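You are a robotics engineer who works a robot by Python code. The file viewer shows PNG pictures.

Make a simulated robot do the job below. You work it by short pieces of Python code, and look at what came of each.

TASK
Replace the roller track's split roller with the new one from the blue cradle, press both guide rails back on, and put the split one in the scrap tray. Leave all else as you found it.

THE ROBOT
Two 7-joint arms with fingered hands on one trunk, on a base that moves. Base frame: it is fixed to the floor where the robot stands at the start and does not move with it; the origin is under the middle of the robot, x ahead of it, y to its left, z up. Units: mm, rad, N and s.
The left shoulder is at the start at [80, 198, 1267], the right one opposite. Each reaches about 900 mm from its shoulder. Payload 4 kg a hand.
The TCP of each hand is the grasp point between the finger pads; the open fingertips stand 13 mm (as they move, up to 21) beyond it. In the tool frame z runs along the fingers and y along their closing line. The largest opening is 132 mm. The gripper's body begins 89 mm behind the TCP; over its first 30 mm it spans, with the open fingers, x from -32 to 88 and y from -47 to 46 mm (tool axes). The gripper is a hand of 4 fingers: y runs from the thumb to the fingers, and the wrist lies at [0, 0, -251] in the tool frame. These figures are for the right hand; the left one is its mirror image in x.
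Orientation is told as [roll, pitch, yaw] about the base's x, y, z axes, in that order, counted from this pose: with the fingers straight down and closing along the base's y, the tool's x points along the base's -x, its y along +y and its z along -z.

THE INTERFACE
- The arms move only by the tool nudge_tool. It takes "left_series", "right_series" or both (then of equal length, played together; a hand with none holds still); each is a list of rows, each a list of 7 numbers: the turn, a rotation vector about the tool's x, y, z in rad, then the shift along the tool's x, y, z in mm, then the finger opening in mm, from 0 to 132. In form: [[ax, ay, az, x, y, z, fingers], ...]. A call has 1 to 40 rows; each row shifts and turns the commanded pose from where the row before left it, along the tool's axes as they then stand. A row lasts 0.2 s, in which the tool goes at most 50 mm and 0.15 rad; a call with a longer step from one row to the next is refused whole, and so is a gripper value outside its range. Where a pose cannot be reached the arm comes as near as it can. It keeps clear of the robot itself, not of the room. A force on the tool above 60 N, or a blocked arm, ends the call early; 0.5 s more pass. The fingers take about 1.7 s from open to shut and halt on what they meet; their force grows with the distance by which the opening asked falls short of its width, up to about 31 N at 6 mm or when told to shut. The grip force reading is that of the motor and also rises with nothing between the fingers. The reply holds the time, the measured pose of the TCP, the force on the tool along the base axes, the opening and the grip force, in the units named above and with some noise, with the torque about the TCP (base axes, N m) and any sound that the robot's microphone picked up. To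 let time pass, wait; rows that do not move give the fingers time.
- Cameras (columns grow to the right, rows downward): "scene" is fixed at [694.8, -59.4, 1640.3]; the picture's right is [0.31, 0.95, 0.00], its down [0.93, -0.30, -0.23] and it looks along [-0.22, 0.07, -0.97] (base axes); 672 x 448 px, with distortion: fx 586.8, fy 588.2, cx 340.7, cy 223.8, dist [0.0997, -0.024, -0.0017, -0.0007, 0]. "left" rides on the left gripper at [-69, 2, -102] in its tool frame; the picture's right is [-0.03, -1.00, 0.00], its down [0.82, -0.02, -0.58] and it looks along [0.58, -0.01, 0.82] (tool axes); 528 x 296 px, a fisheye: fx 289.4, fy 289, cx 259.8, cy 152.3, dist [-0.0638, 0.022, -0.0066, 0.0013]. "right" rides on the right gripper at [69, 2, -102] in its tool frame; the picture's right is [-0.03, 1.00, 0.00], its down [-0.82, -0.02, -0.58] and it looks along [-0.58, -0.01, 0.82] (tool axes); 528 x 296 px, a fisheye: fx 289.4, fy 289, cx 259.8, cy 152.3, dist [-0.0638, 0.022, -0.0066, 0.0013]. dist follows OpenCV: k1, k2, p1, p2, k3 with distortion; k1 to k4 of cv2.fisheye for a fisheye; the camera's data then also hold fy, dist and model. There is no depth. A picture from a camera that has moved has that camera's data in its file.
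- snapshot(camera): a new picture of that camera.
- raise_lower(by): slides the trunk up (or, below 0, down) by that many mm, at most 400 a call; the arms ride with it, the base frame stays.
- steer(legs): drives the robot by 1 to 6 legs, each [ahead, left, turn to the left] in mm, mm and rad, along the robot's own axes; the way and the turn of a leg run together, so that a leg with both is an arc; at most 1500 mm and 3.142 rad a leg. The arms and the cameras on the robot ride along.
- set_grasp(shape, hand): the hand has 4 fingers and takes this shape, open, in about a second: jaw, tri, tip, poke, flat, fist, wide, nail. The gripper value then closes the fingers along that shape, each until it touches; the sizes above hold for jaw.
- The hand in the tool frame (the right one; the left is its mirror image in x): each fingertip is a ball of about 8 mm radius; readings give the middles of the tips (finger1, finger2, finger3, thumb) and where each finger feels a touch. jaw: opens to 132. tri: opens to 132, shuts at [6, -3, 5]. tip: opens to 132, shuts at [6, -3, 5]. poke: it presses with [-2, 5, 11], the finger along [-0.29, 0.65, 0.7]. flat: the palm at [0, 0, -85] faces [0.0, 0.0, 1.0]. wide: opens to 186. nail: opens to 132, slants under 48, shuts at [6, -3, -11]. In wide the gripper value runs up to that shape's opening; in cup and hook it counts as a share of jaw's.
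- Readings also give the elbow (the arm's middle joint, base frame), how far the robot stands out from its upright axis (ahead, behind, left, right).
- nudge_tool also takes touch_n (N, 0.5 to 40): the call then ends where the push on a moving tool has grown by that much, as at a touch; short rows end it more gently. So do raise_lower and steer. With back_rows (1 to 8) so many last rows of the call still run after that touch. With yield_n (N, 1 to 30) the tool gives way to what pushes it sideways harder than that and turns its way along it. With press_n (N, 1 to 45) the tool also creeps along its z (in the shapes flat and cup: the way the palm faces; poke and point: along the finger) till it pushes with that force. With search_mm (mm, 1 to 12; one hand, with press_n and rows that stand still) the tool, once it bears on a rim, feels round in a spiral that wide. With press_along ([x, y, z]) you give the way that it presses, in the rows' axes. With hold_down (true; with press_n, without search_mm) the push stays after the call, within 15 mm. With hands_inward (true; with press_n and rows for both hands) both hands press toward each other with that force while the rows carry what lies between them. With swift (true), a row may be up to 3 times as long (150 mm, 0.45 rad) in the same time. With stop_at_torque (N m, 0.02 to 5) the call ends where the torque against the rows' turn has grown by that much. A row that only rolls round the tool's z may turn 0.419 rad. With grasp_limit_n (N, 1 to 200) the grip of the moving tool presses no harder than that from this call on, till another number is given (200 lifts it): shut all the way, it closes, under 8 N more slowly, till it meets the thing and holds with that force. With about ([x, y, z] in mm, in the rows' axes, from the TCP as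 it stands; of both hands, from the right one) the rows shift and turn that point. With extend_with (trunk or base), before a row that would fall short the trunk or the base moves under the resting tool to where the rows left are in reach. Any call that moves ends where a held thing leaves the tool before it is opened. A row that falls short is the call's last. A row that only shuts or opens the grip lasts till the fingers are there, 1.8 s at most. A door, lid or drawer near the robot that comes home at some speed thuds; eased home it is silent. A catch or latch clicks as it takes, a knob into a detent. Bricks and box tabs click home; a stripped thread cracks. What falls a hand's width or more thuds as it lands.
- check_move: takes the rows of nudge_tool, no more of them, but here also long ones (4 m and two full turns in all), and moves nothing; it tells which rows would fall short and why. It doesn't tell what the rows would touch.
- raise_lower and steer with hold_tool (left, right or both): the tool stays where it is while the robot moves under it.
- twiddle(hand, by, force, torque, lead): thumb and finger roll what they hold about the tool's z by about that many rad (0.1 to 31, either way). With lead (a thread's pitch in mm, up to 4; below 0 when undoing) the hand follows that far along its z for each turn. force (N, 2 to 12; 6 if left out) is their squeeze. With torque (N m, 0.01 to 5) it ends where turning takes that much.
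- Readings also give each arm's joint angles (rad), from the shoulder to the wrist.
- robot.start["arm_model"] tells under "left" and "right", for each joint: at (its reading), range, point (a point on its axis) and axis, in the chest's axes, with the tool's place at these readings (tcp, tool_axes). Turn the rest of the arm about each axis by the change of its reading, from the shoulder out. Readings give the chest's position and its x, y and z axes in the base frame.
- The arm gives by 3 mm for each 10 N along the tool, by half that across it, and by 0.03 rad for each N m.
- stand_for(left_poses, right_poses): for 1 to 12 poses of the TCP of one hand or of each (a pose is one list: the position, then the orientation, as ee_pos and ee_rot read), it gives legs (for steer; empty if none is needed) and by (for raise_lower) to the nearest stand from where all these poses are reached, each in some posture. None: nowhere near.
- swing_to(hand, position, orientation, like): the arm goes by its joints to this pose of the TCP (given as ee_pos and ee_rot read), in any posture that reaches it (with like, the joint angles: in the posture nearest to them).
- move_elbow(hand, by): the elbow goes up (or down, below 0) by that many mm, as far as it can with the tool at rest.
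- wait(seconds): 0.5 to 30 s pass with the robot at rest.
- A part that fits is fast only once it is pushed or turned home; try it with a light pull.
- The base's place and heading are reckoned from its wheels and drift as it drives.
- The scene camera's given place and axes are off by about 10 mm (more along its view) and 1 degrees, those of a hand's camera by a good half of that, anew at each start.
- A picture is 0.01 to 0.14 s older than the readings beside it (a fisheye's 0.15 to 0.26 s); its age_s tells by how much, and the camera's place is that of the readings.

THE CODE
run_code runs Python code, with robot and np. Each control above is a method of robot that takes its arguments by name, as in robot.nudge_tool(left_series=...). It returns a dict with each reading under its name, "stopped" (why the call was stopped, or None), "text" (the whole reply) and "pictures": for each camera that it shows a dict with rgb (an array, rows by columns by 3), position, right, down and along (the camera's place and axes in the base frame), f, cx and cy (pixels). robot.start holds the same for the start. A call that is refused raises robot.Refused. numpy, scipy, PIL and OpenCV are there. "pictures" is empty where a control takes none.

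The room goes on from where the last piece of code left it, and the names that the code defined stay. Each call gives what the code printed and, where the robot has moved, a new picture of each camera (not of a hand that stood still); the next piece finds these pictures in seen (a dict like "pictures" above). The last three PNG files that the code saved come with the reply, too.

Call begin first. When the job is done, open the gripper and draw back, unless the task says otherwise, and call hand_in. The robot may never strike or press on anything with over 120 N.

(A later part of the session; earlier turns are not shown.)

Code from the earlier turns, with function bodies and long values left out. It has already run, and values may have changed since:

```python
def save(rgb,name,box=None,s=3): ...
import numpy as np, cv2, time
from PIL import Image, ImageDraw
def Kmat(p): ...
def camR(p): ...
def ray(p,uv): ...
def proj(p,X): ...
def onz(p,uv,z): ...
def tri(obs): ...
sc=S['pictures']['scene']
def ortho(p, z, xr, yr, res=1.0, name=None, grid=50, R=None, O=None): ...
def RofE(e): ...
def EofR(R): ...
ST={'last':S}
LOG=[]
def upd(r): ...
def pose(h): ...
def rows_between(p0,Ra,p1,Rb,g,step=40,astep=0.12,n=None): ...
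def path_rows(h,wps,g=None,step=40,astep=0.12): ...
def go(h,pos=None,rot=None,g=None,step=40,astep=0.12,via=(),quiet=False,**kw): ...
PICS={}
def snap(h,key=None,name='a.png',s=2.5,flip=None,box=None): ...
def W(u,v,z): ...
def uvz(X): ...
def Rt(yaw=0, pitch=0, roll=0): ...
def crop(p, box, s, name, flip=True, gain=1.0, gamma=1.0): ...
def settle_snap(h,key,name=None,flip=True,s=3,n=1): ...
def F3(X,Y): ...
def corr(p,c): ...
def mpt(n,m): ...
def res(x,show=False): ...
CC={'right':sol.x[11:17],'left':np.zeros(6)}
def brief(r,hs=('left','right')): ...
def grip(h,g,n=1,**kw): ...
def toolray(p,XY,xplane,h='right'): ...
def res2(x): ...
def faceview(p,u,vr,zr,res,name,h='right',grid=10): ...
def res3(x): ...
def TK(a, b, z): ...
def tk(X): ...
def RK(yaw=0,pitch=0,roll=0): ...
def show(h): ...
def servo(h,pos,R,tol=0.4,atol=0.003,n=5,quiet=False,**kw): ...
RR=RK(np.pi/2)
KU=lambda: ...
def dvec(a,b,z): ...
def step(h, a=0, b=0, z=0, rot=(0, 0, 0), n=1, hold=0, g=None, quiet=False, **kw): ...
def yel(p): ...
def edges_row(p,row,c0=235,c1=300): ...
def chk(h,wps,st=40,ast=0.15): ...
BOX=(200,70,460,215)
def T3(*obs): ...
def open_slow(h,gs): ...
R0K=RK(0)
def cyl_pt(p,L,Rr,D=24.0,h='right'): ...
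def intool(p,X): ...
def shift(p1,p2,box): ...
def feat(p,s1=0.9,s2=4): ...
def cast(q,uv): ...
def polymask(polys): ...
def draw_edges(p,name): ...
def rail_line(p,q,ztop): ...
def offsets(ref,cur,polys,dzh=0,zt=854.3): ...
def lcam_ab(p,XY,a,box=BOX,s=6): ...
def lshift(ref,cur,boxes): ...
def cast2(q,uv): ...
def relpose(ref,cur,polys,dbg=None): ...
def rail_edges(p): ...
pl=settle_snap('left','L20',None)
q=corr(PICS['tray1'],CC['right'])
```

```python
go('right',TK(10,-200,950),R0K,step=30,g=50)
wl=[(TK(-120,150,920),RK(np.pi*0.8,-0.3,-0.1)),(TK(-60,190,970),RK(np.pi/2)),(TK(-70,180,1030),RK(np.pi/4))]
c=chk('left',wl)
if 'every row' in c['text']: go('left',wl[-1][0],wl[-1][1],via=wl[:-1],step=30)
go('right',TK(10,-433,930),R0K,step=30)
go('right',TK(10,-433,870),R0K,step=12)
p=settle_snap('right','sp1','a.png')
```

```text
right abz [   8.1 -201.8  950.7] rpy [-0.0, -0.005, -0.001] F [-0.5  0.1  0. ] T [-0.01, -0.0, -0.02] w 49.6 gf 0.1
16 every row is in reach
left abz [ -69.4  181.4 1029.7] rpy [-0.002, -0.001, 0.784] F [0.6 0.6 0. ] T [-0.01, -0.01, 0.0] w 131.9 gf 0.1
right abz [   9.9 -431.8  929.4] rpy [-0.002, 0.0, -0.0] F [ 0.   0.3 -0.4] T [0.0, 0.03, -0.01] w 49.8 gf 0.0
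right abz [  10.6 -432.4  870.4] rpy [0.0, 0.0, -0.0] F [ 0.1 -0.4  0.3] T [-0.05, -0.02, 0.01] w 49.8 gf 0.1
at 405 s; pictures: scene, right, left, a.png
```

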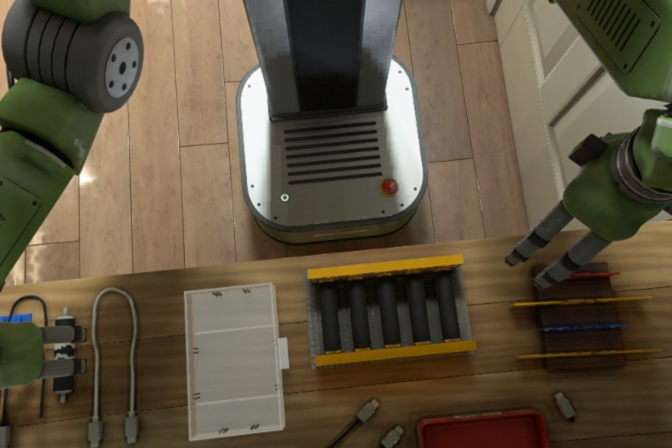

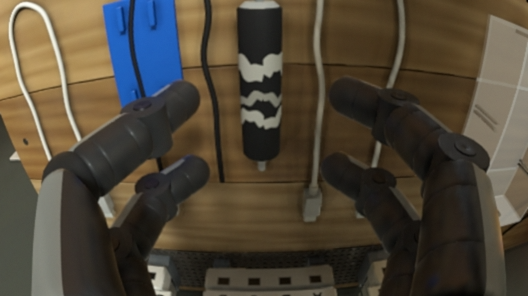

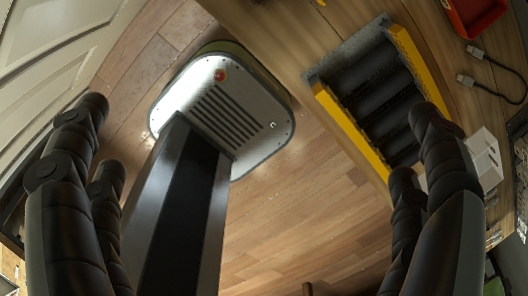

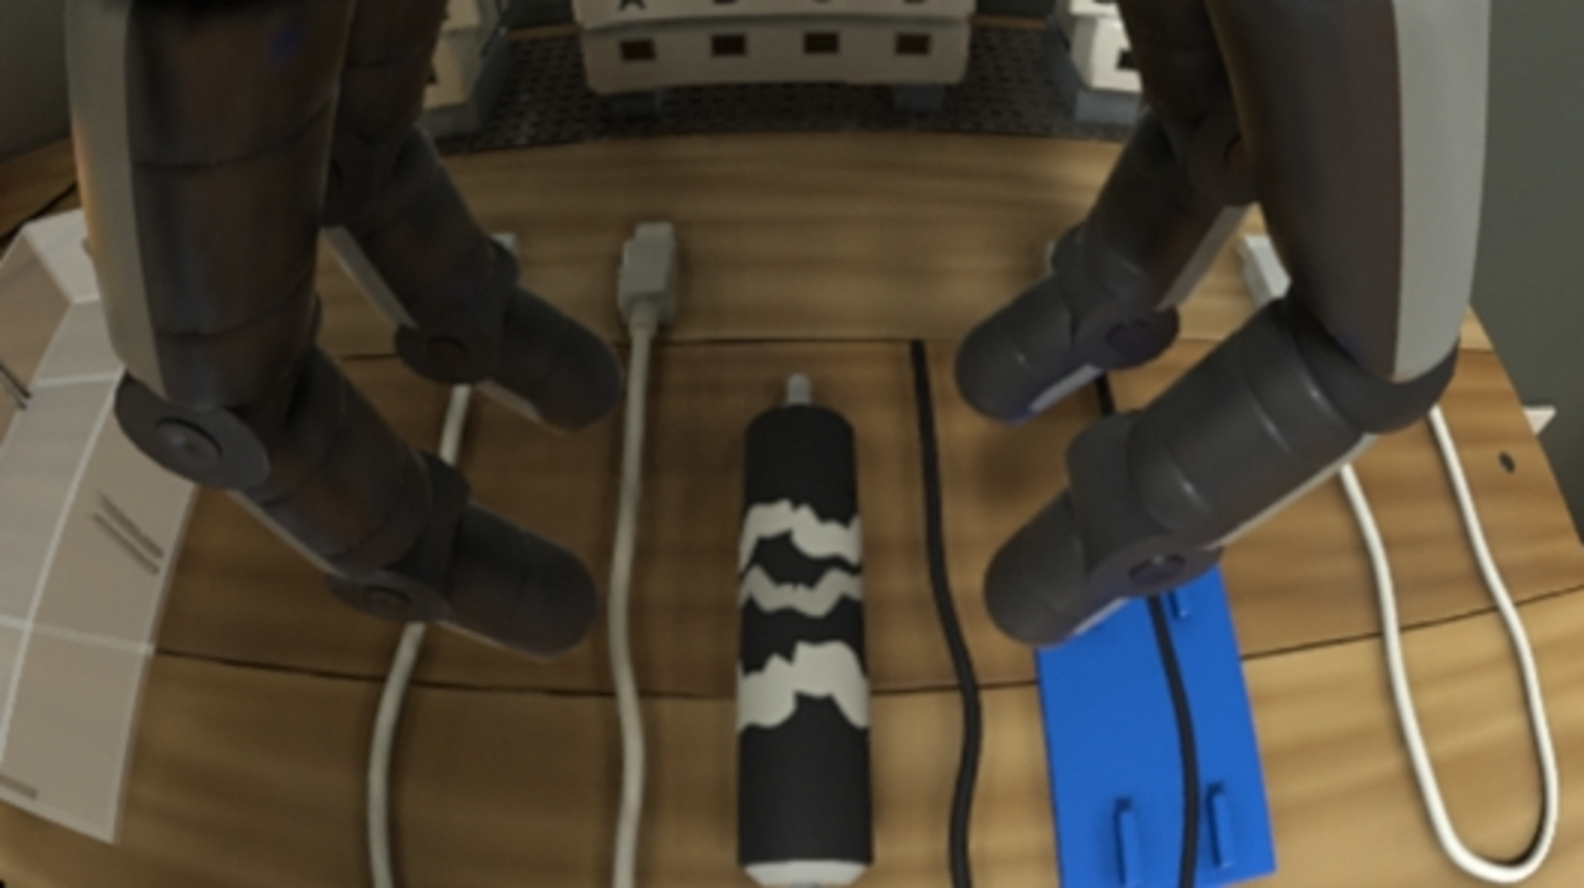

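```python
go('right',TK(10,-434,840),R0K,step=8,g=32)
go('right',TK(10,-434,820),R0K,step=3,touch_n=3)
grip('right',0,grasp_limit_n=12)
upd(robot.wait(seconds=0.5));show('right');print(ST['last'].get('right_touch'))
step('right',z=25,n=8)
p=settle_snap('right','sp2','a.png')
if ST['last']['right_grip_width']>18:
    go('right',TK(10,-434,960),R0K,step=20)
    go('right',TK(0,-200,980),RK(np.pi/2),step=20,astep=0.08)
    print(ST['last']['stands out'])
```

```text
right abz [  11.2 -434.3  839.3] rpy [-0.002, 0.0, -0.0] F [-0.3 -0.2  0.1] T [0.01, -0.01, -0.01] w 30.5 gf 0.0
right abz [   9.3 -434.4  820.2] rpy [0.007, 0.001, -0.002] F [ 0.5 -0.7  0.5] T [0.0, -0.01, 0.0] w 31.2 gf 0.1
right abz [   9.4 -433.9  820. ] rpy [0.005, -0.002, -0.002] F [ 0.2 -0.1  0.2] T [-0.02, 0.02, -0.03] w 19.5 gf 12.2
   > right_touch: [[18.9, 12.1, 6.6], [-17.5, 12.1, 5.9], [-18.4, -11.0, 6.5], [18.0, -11.9, 6.3]]
right abz [   9.4 -433.9  820. ] rpy [0.005, -0.002, -0.002] F [-0.1  0.2  0.1] T [-0.02, -0.02, 0.04] w 19.5 gf 11.7
[[18.2, 12.5, 5.8], [-17.9, 12.6, 6.8], [-17.9, -12.2, 6.1], [18.5, -13.0, 6.0]]
right abz [   8.4 -434.1  844.4] rpy [0.005, -0.003, -0.002] F [-0.2 -0.   0. ] T [0.02, -0.01, 0.01] w 19.5 gf 11.7
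   > right_touch: [[18.5, 11.9, 5.9], [-18.4, 12.1, 5.7], [-18.4, -11.9, 5.9], [18.8, -11.1, 5.2]]
right abz [   9.8 -434.8  960.9] rpy [-0.002, -0.006, -0.002] F [ 0.4 -0.4  0.1] T [0.0, 0.03, -0.05] w 19.5 gf 11.8
   > right_touch: [[17.6, 11.8, 5.5], [-18.2, 11.3, 6.5], [-18.1, -11.3, 5.9], [17.5, -11.4, 5.8]]
right abz [   0.9 -200.5  980.5] rpy [0.009, -0.002, 1.572] F [ 0.1  0.2 -0.6] T [0.0, 0.03, 0.01] w 19.4 gf 12.0
   > right_touch: [[17.9, 11.5, 6.2], [-18.3, 12.8, 6.7], [-18.0, -11.5, 6.3], [17.5, -11.4, 6.4]]
[539.0, 275.0, 294.0, 275.0]
at 420 s; pictures: scene, right, a.png
```

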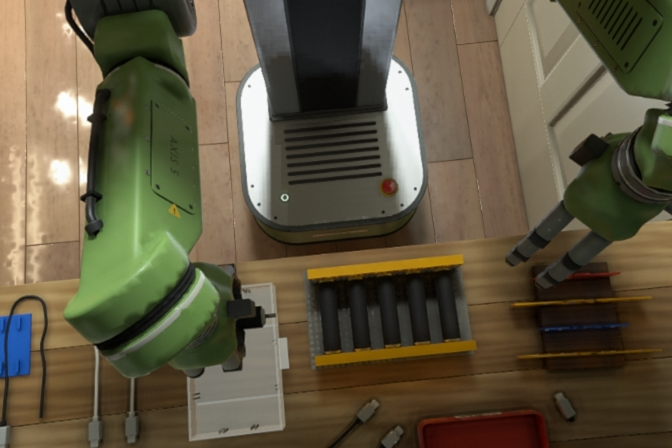

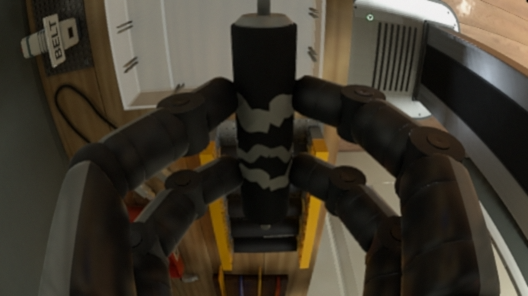

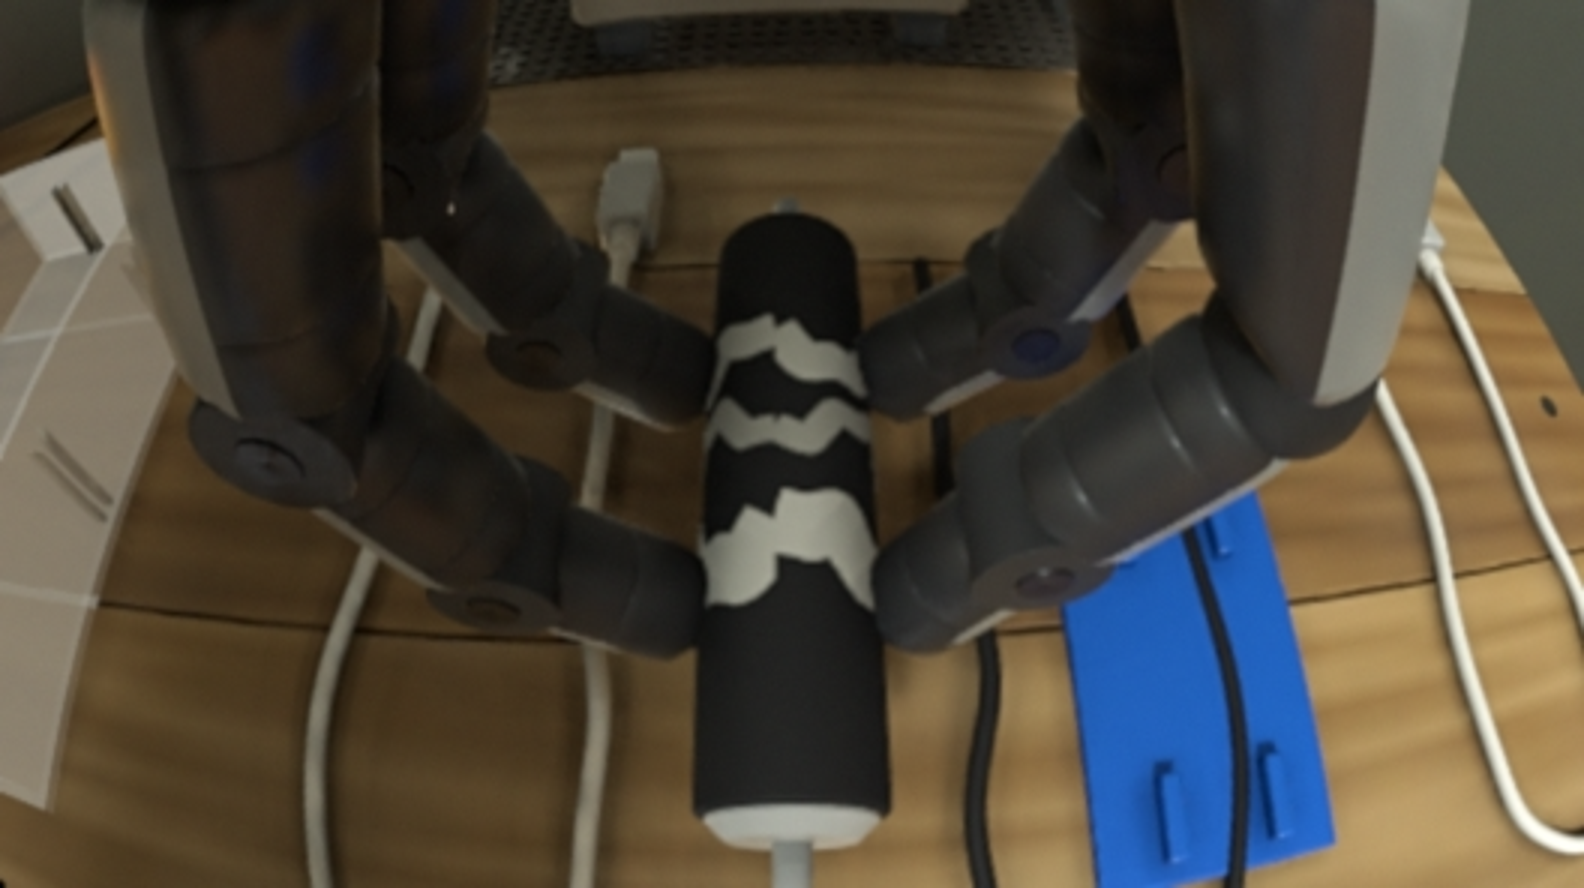

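```python
r=upd(robot.steer(legs=[[100,110,0]]));brief(r);print(r['robot x, y, heading'])
r=upd(robot.raise_lower(by=-70));brief(r)
for R_,nm in((RR,'down'),(RK(np.pi/2,-0.1),'p.1'),(RK(np.pi/2,-0.2),'p.2')):
    print(nm,end=' ');chk('right',[(TK(198,102,905),R_),(TK(198,102,820),R_)])
p=settle_snap('right','tray2','a.png')
```

```text
left abz [  29.8  292.3 1030. ] rpy [-0.002, -0.001, 0.788] F [0.6 0.7 0.3] T [-0.01, -0.01, -0.02] w 131.9 gf 0.1
right abz [100.2 -88.5 982.4] rpy [0.009, -0.001, 1.572] F [0.2 0.1 0.4] T [0.0, 0.0, 0.0] w 20.2 gf 11.9
   > right_touch: [[19.3, 12.2, 7.3], [-18.4, 11.7, 5.5], [-18.6, -12.1, 6.4], [18.6, -11.3, 6.4]]
[313.0, 180.0, -0.217]
left abz [ 28.6 290.1 961.3] rpy [-0.002, -0.001, 0.786] F [ 0.6 -0.3  0.3] T [0.02, 0.04, -0.03] w 131.9 gf 0.0
right abz [ 97.9 -88.9 911.8] rpy [0.009, -0.002, 1.572] F [ 0.4 -0.3 -1. ] T [0.02, 0.0, -0.01] w 20.2 gf 11.2
   > right_touch: [[18.7, 11.5, 6.2], [-18.1, 11.6, 4.9], [-17.6, -12.5, 5.7], [18.1, -10.5, 5.9]]
down 9 every row is in reach
p.1 9 every row is in reach
p.2 9 every row is in reach
at 424 s; pictures: scene, right, left, a.png
```

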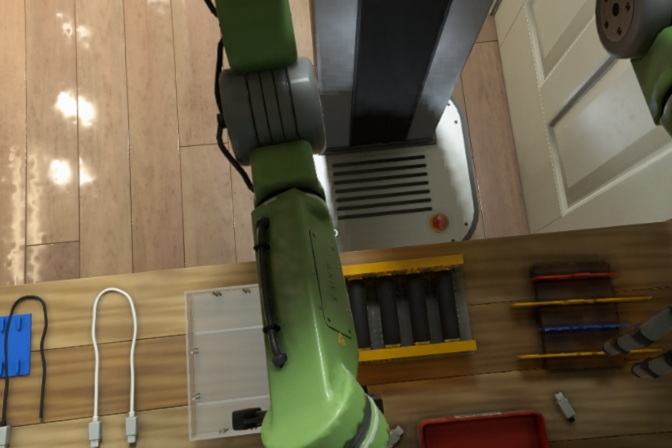

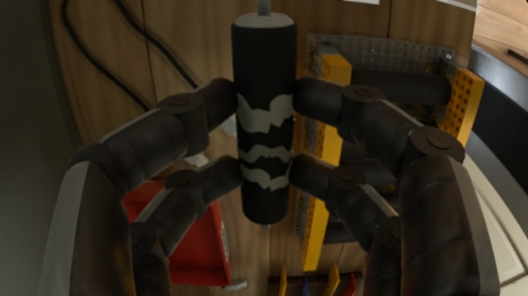

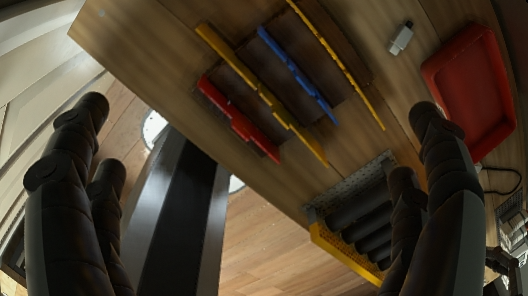

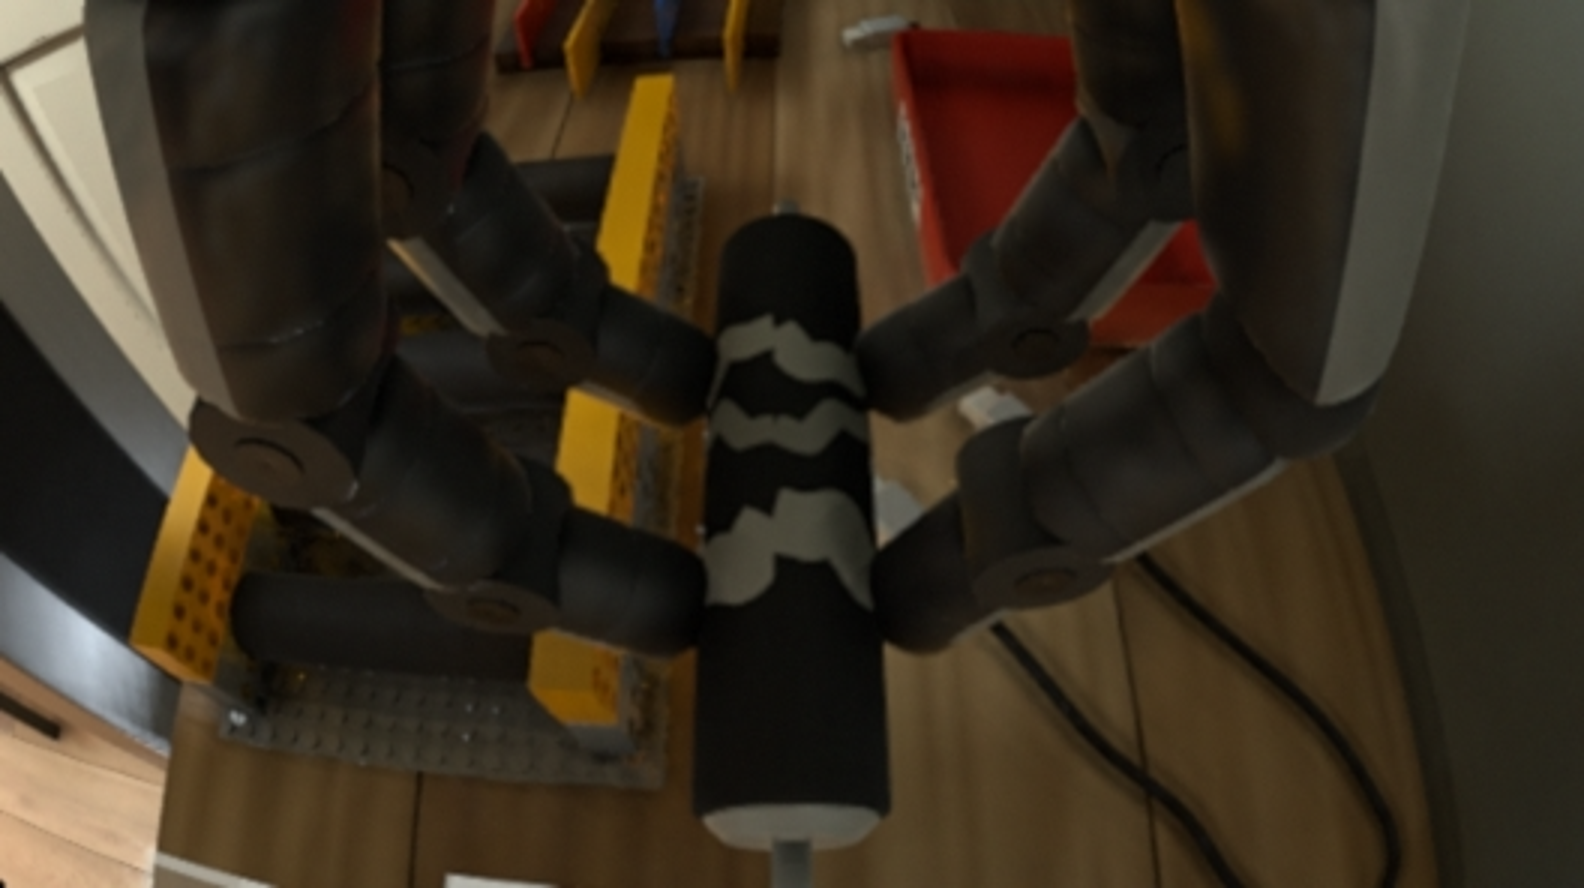

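```python
q=corr(PICS['tray2'],CC['right'])
obs=tk(onz(q,[F3(637,77),F3(673,74),F3(531,685),F3(588,688),F3(132,640)],854.3));nom=np.array([[49.6,104],[61.6,104],[49.6,-104],[61.6,-104],[-62,-104]])
print(obs);dd=(obs[:,:2]-nom).mean(0);print(dd)
RP=RK(np.pi/2,-0.1)
go('right',TK(199+dd[0],102+dd[1],885),RP,step=15,via=[(TK(150,40,905),RP)],touch_n=6)
p=settle_snap('right','tray3','a.png')
pl=settle_snap('left','L21','b.png')
q=corr(p,CC['right'])
```

```text
[[  47.8  104.5  854.3]
 [  60.4  104.8  854.3]
 [  48.7 -104.1  854.3]
 [  60.2 -104.2  854.3]
 [ -63.  -104.   854.3]]
[-1.2  0.2]
right abz [198.5 103.5 885. ] rpy [-0.098, -0.004, 1.574] F [ 0.1  0.4 -0.1] T [-0.03, -0.05, 0.01] w 20.1 gf 12.2
   > right_touch: [[18.8, 11.5, 6.3], [-18.3, 11.1, 6.5], [-17.5, -12.0, 5.9], [18.2, -11.2, 5.5]]
at 435 s; pictures: scene, right, a.png, b.png
```

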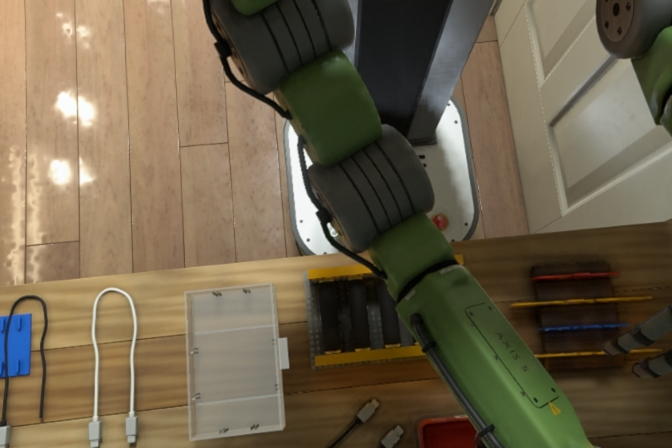

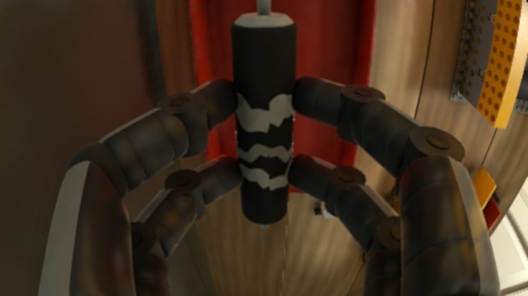

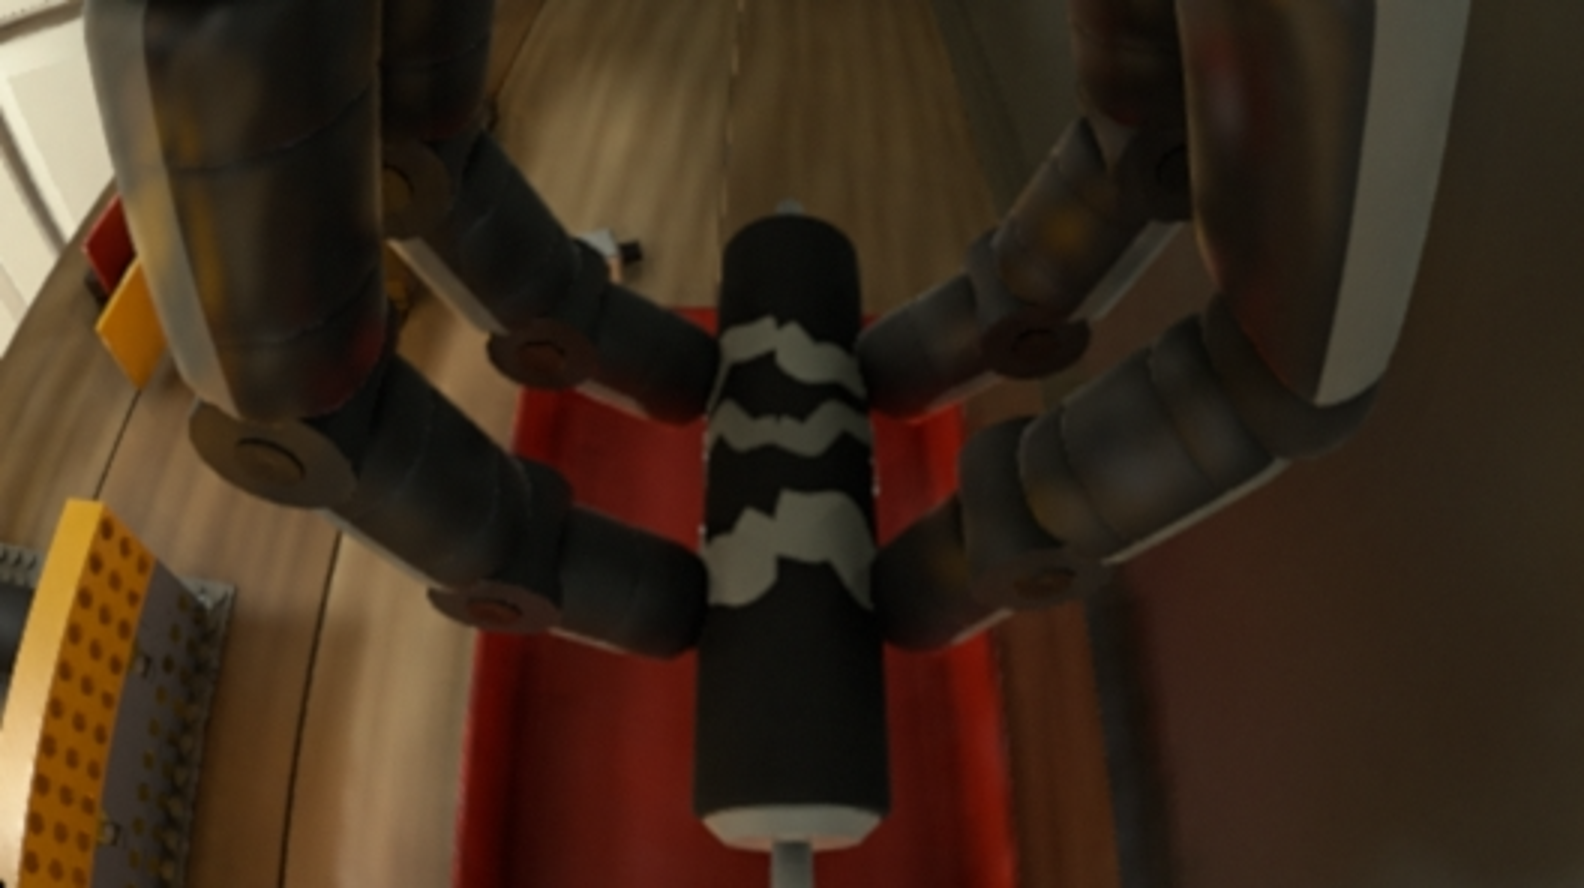

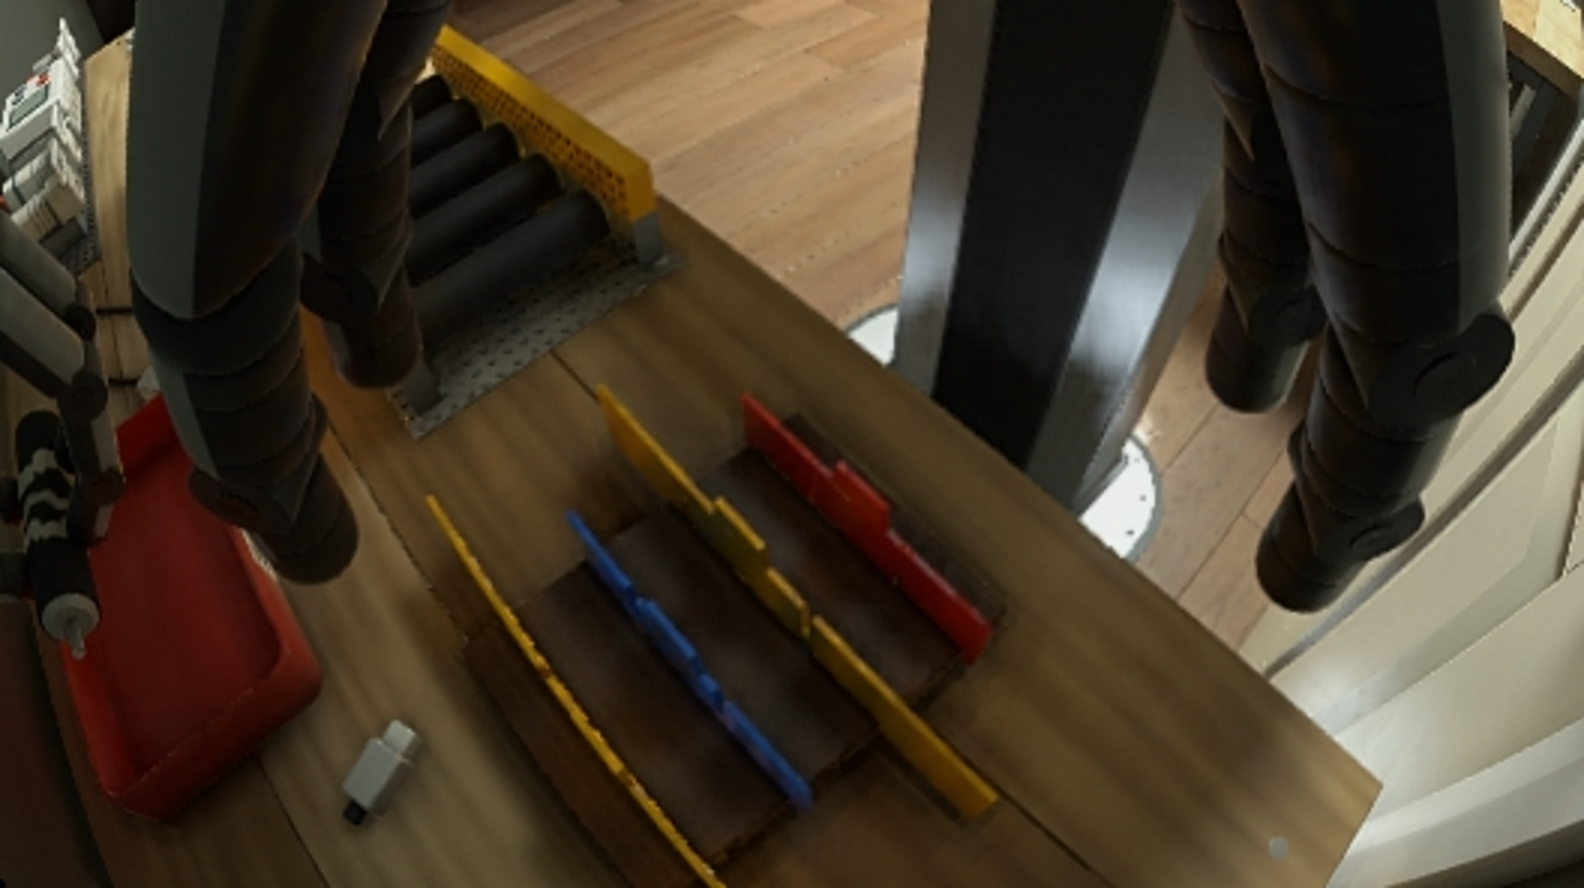

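```python
print(tk(onz(q,[F3(455,880),F3(1018,880),F3(517,420),F3(966,420),F3(700,308)],829.4)))
r=step('right',z=-40,n=8,touch_n=3)
if not r['stopped']:
    r=step('right',z=-30,n=26,touch_n=2.5)
upd(robot.wait(seconds=0.5));show('right');print(ST['last'].get('right_touch'))
p=settle_snap('right','tray4','a.png')
pl=settle_snap('left','L22',None);crop(pl,(0,90,160,290),5,'b.png',gamma=0.7)
```

```text
[[144.1  47.8 829.4]
 [243.5  49.9 829.4]
 [144.1 146.4 829.4]
 [243.8 151.4 829.4]
 [182.7 181.5 829.4]]
right abz [197.1 102.7 842.6] rpy [-0.098, -0.004, 1.574] F [ 0.2 -0.5 -0.4] T [-0.01, -0.01, 0.03] w 20.2 gf 12.3
   > right_touch: [[17.5, 11.6, 6.1], [-17.4, 11.1, 6.2], [-18.4, -12.8, 6.4], [17.6, -10.9, 6.3]]
STOPPED: stopped in row 21 (right hand): the force on the tool changed by as much as was asked; the commanded pose now lies on the row's line, as far along as the tool got
right abz [198.2 101.6 824.1] rpy [-0.098, -0.004, 1.574] F [-0.  -0.9  1.1] T [-0.05, -0.02, 0.0] w 20.1 gf 11.9
   > right_touch: [[18.2, 11.5, 6.4], [-17.8, 10.7, 5.9], [-17.3, -12.3, 5.8], [17.9, -10.7, 6.0]]
   > stopped in row 21 (right hand): the force on the tool changed by as much as was asked; the commanded pose now lies on the row's line, as far along as the tool got
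right abz [198.7 103.6 825.2] rpy [-0.098, -0.004, 1.574] F [-0.   0.1  0. ] T [-0.02, -0.01, -0.01] w 20.1 gf 11.8
[[17.5, 11.9, 6.2], [-17.7, 10.9, 5.3], [-18.9, -12.5, 5.3], [18.4, -11.3, 5.7]]
at 443 s; pictures: scene, right, a.png, b.png
```

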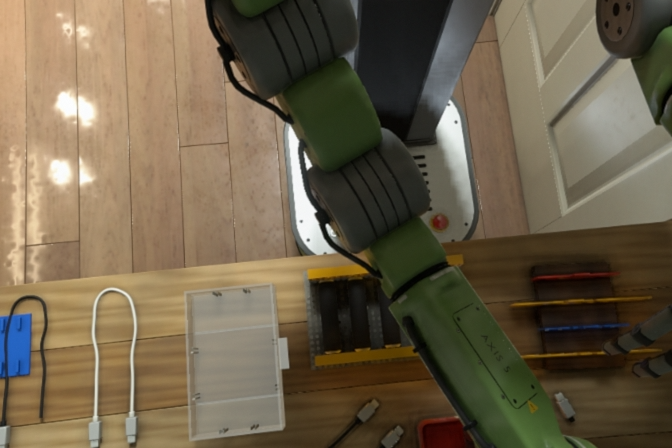

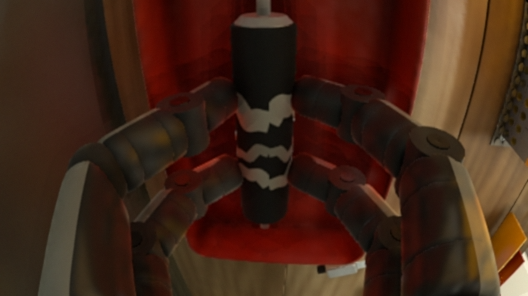

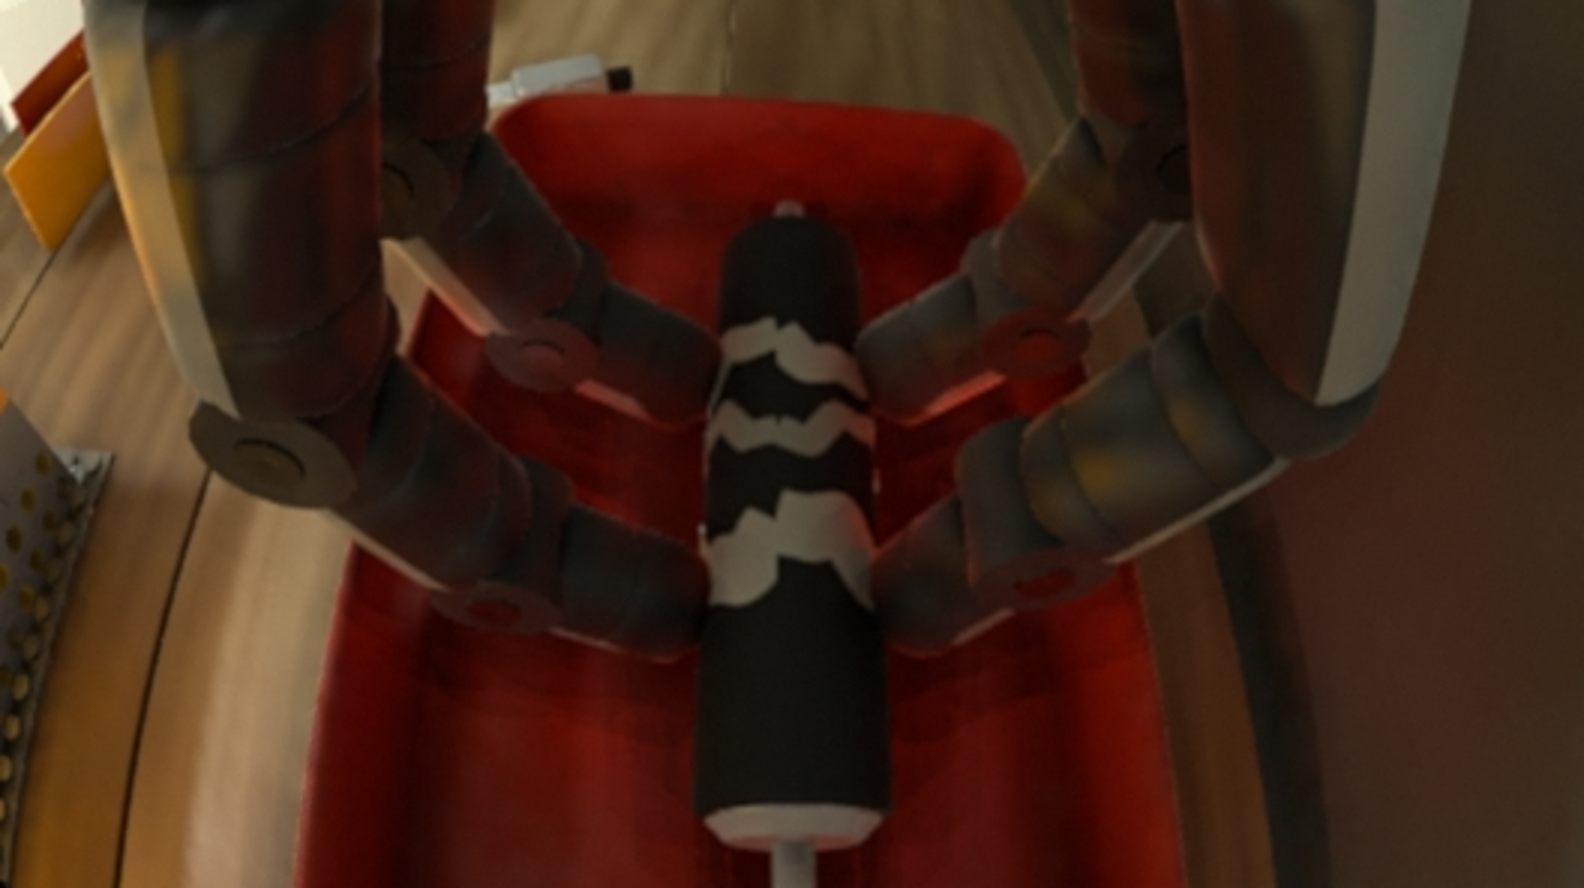

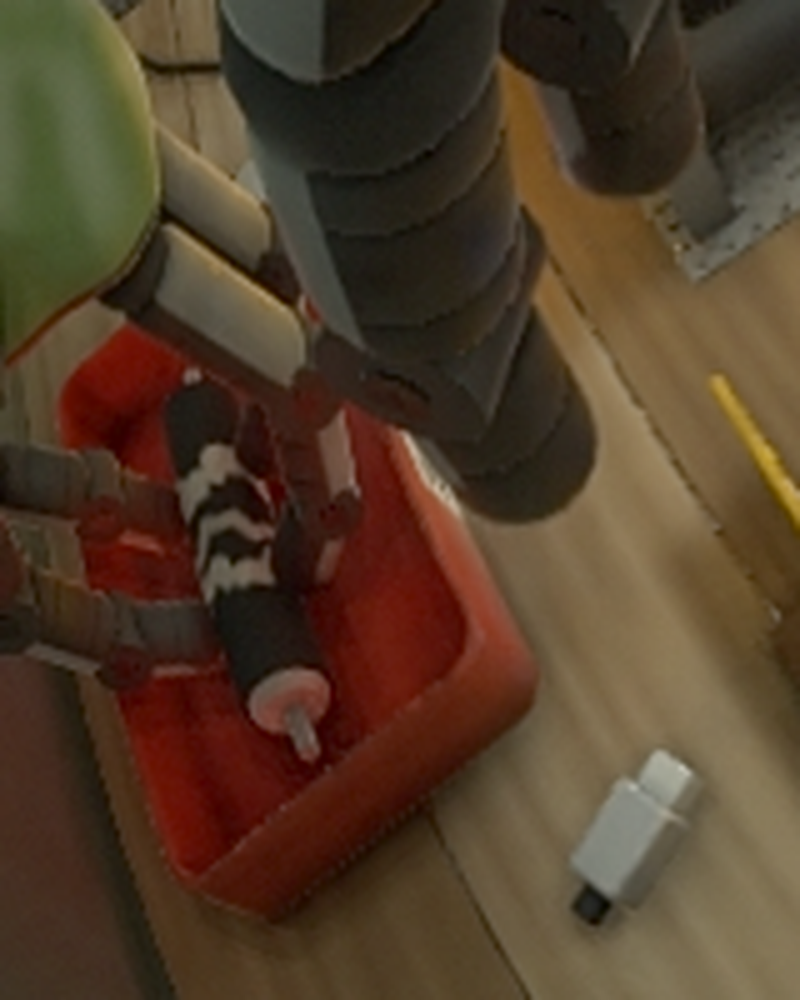

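```python
step('right',z=-0.8,hold=2)
open_slow('right',[16,20,24,24,28,28])
upd(robot.wait(seconds=1))
r=step('right',z=35,n=10)
go('right',TK(170,80,930),RP,step=15)
upd(robot.wait(seconds=2))
p=settle_snap('right','tray5','a.png')
pl=settle_snap('left','L23',None);crop(pl,(0,90,160,290),5,'b.png',gamma=0.7)
```

```text
right abz [198.6 103.5 825.1] rpy [-0.1, -0.004, 1.575] F [ 0.1 -0.2  1.5] T [-0.03, -0.04, 0.04] w 20.1 gf 11.8
   > right_touch: [[17.6, 12.2, 6.0], [-17.9, 11.2, 5.5], [-17.6, -11.6, 6.1], [17.4, -11.8, 5.4]]
right abz [197.5 102.3 823.3] rpy [-0.097, -0.004, 1.575] F [0.1 0.1 1.4] T [-0.0, -0.04, -0.02] w 28.0 gf 0.1
right abz [199.1 102.5 858.8] rpy [-0.101, -0.003, 1.574] F [ 0.1 -0.1  0.2] T [0.0, -0.02, 0.0] w 27.8 gf 0.0
right abz [170.1  80.5 929.6] rpy [-0.101, 0.003, 1.574] F [-0.2 -0.6  0.1] T [0.01, -0.02, -0.02] w 27.8 gf 0.0
at 453 s; pictures: scene, right, a.png, b.png
```

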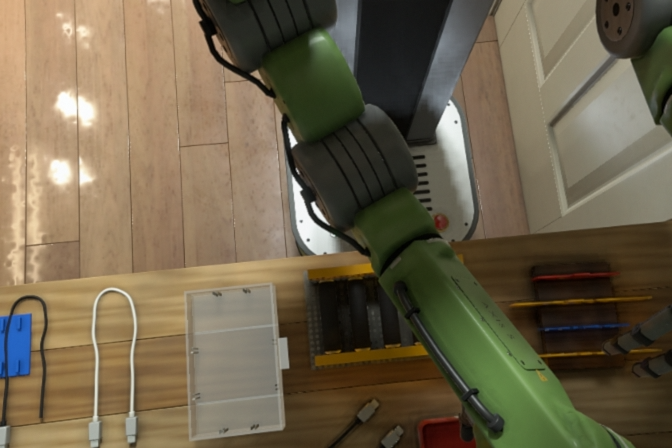

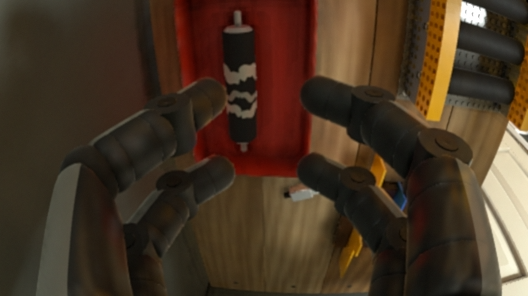

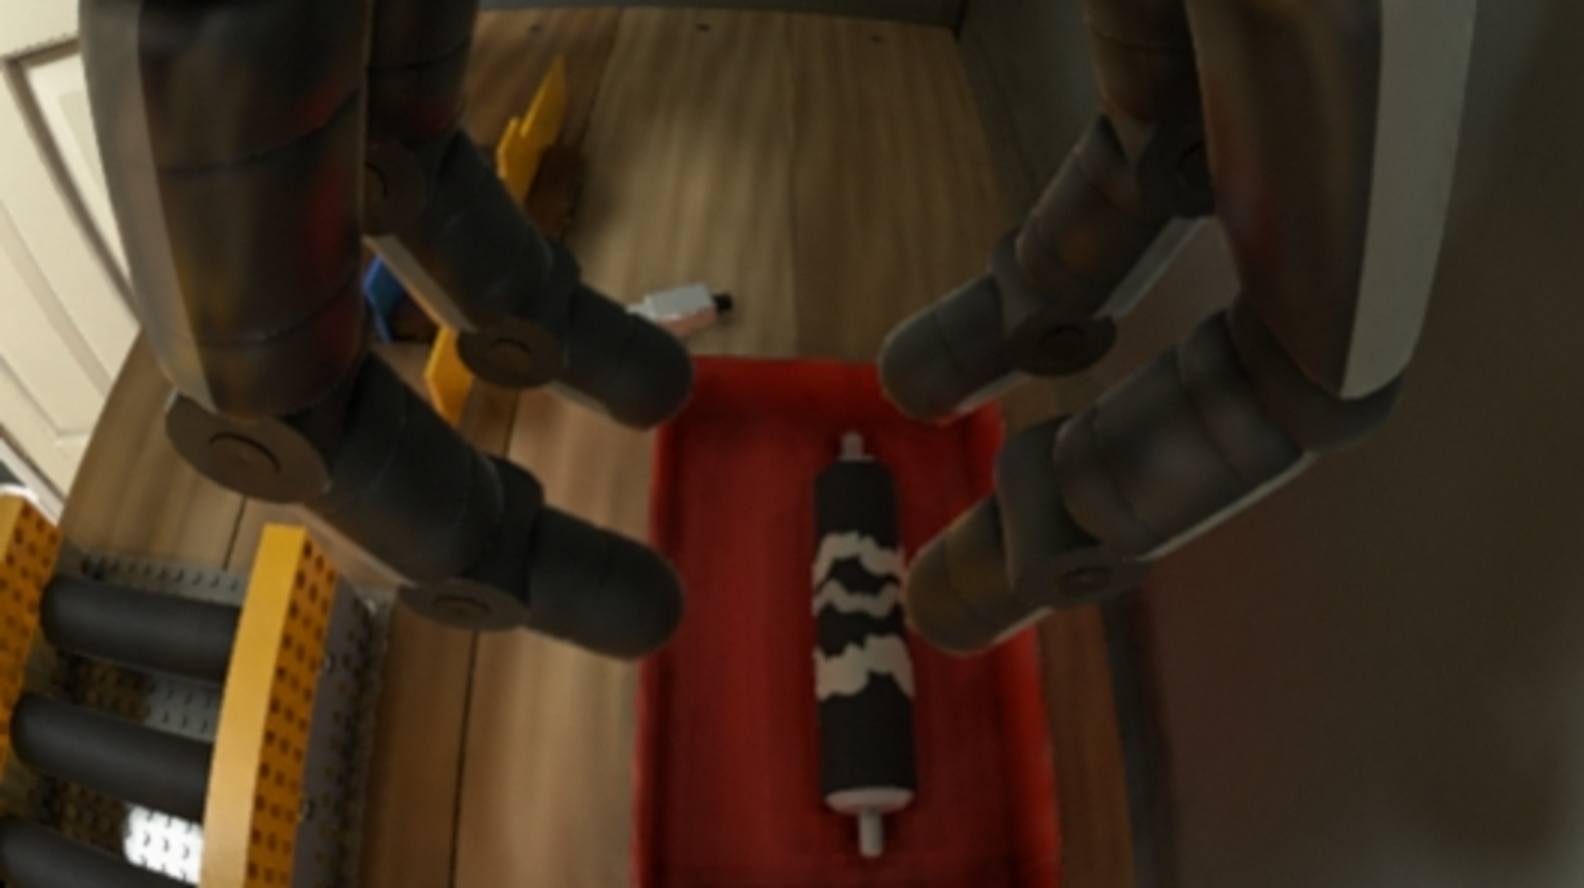

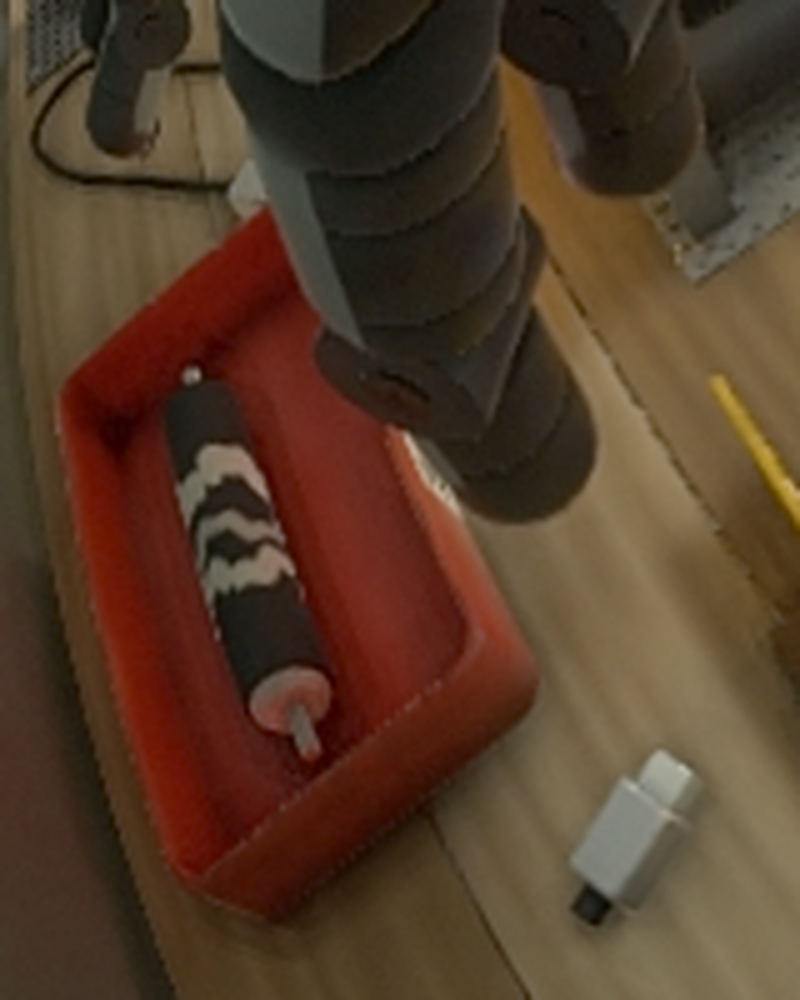

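```python
go('right',TK(90,-60,950),RK(0),step=25,g=132)
r=upd(robot.raise_lower(by=70))
r=upd(robot.steer(legs=[[-100,-110,0]]));brief(r)
go('right',TK(-116,-13,852),RK(0,-0.65),via=[(TK(-100,-60,960),RK(0,-0.2)),(TK(-126,-30,920),RK(0,-0.4))],step=25,touch_n=6)
p=settle_snap('right','fin_front','a.png');crop(p,(100,80,430,220),5,'a.png',gamma=0.8)
go('right',TK(-36,-43,912),RK(0),via=[(TK(-120,-30,925),RK(0,-0.3))],step=25)
p=settle_snap('right','fin_top','b.png')
go('right',TK(-60,-200,1020),RK(0),step=30)
r=upd(robot.steer(legs=[[-170,-60,0]]));brief(r)
upd(robot.wait(seconds=2))
s=robot.snapshot(camera='scene')['pictures']['scene']
im=np.vstack([sc['rgb'][220:],s['rgb'][220:]]);Image.fromarray(im).resize((1344,912),Image.BICUBIC).save('c.png')
print([ (i,l) for i,t in enumerate(LOG) for l in t.split('\n') if 'heard' in l])
```

```text
right abz [ 89.2 -60.4 950.8] rpy [0.002, 0.005, -0.006] F [ 0.9 -0.2 -0.5] T [0.01, -0.03, 0.03] w 132.0 gf 0.0
left abz [ -68.8  185.5 1028.5] rpy [-0.002, 0.003, 0.786] F [ 0.9 -0.1  0.1] T [-0.03, 0.04, 0.0] w 131.9 gf 0.0
right abz [  -7.3 -165.8 1019.2] rpy [-0.001, 0.004, -0.004] F [-0.1  0.1  0.3] T [-0.01, -0.01, -0.01] w 132.0 gf 0.0
right abz [-118.   -15.6  850.9] rpy [-0.002, -0.646, -0.004] F [-0.2  0.5 -0.5] T [0.0, 0.0, 0.05] w 132.0 gf 0.0
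right abz [-36.9 -43.1 914. ] rpy [0.001, -0.002, 0.005] F [ 0.5 -0.1  0. ] T [0.0, 0.0, 0.0] w 132.0 gf 0.1
right abz [ -61.3 -199.4 1020.7] rpy [-0.0, -0.006, -0.001] F [-1.6  0.5  0.4] T [-0.0, -0.03, 0.01] w 132.0 gf 0.1
left abz [-245.1  120.6 1033.3] rpy [-0.003, -0.002, 0.787] F [-0.1  0.7  0.7] T [-0.02, 0.03, 0.04] w 131.9 gf 0.0
right abz [-235.3 -260.1 1023.1] rpy [-0.0, -0.006, -0.002] F [-1.1 -0.2 -0.8] T [0.03, 0.02, 0.01] w 132.0 gf 0.1
[(63, 'heard: pop'), (121, 'heard: pop'), (228, 'heard: snap'), (256, 'heard: snap')]
at 481 s; pictures: scene, right, left, a.png, b.png, c.png
```

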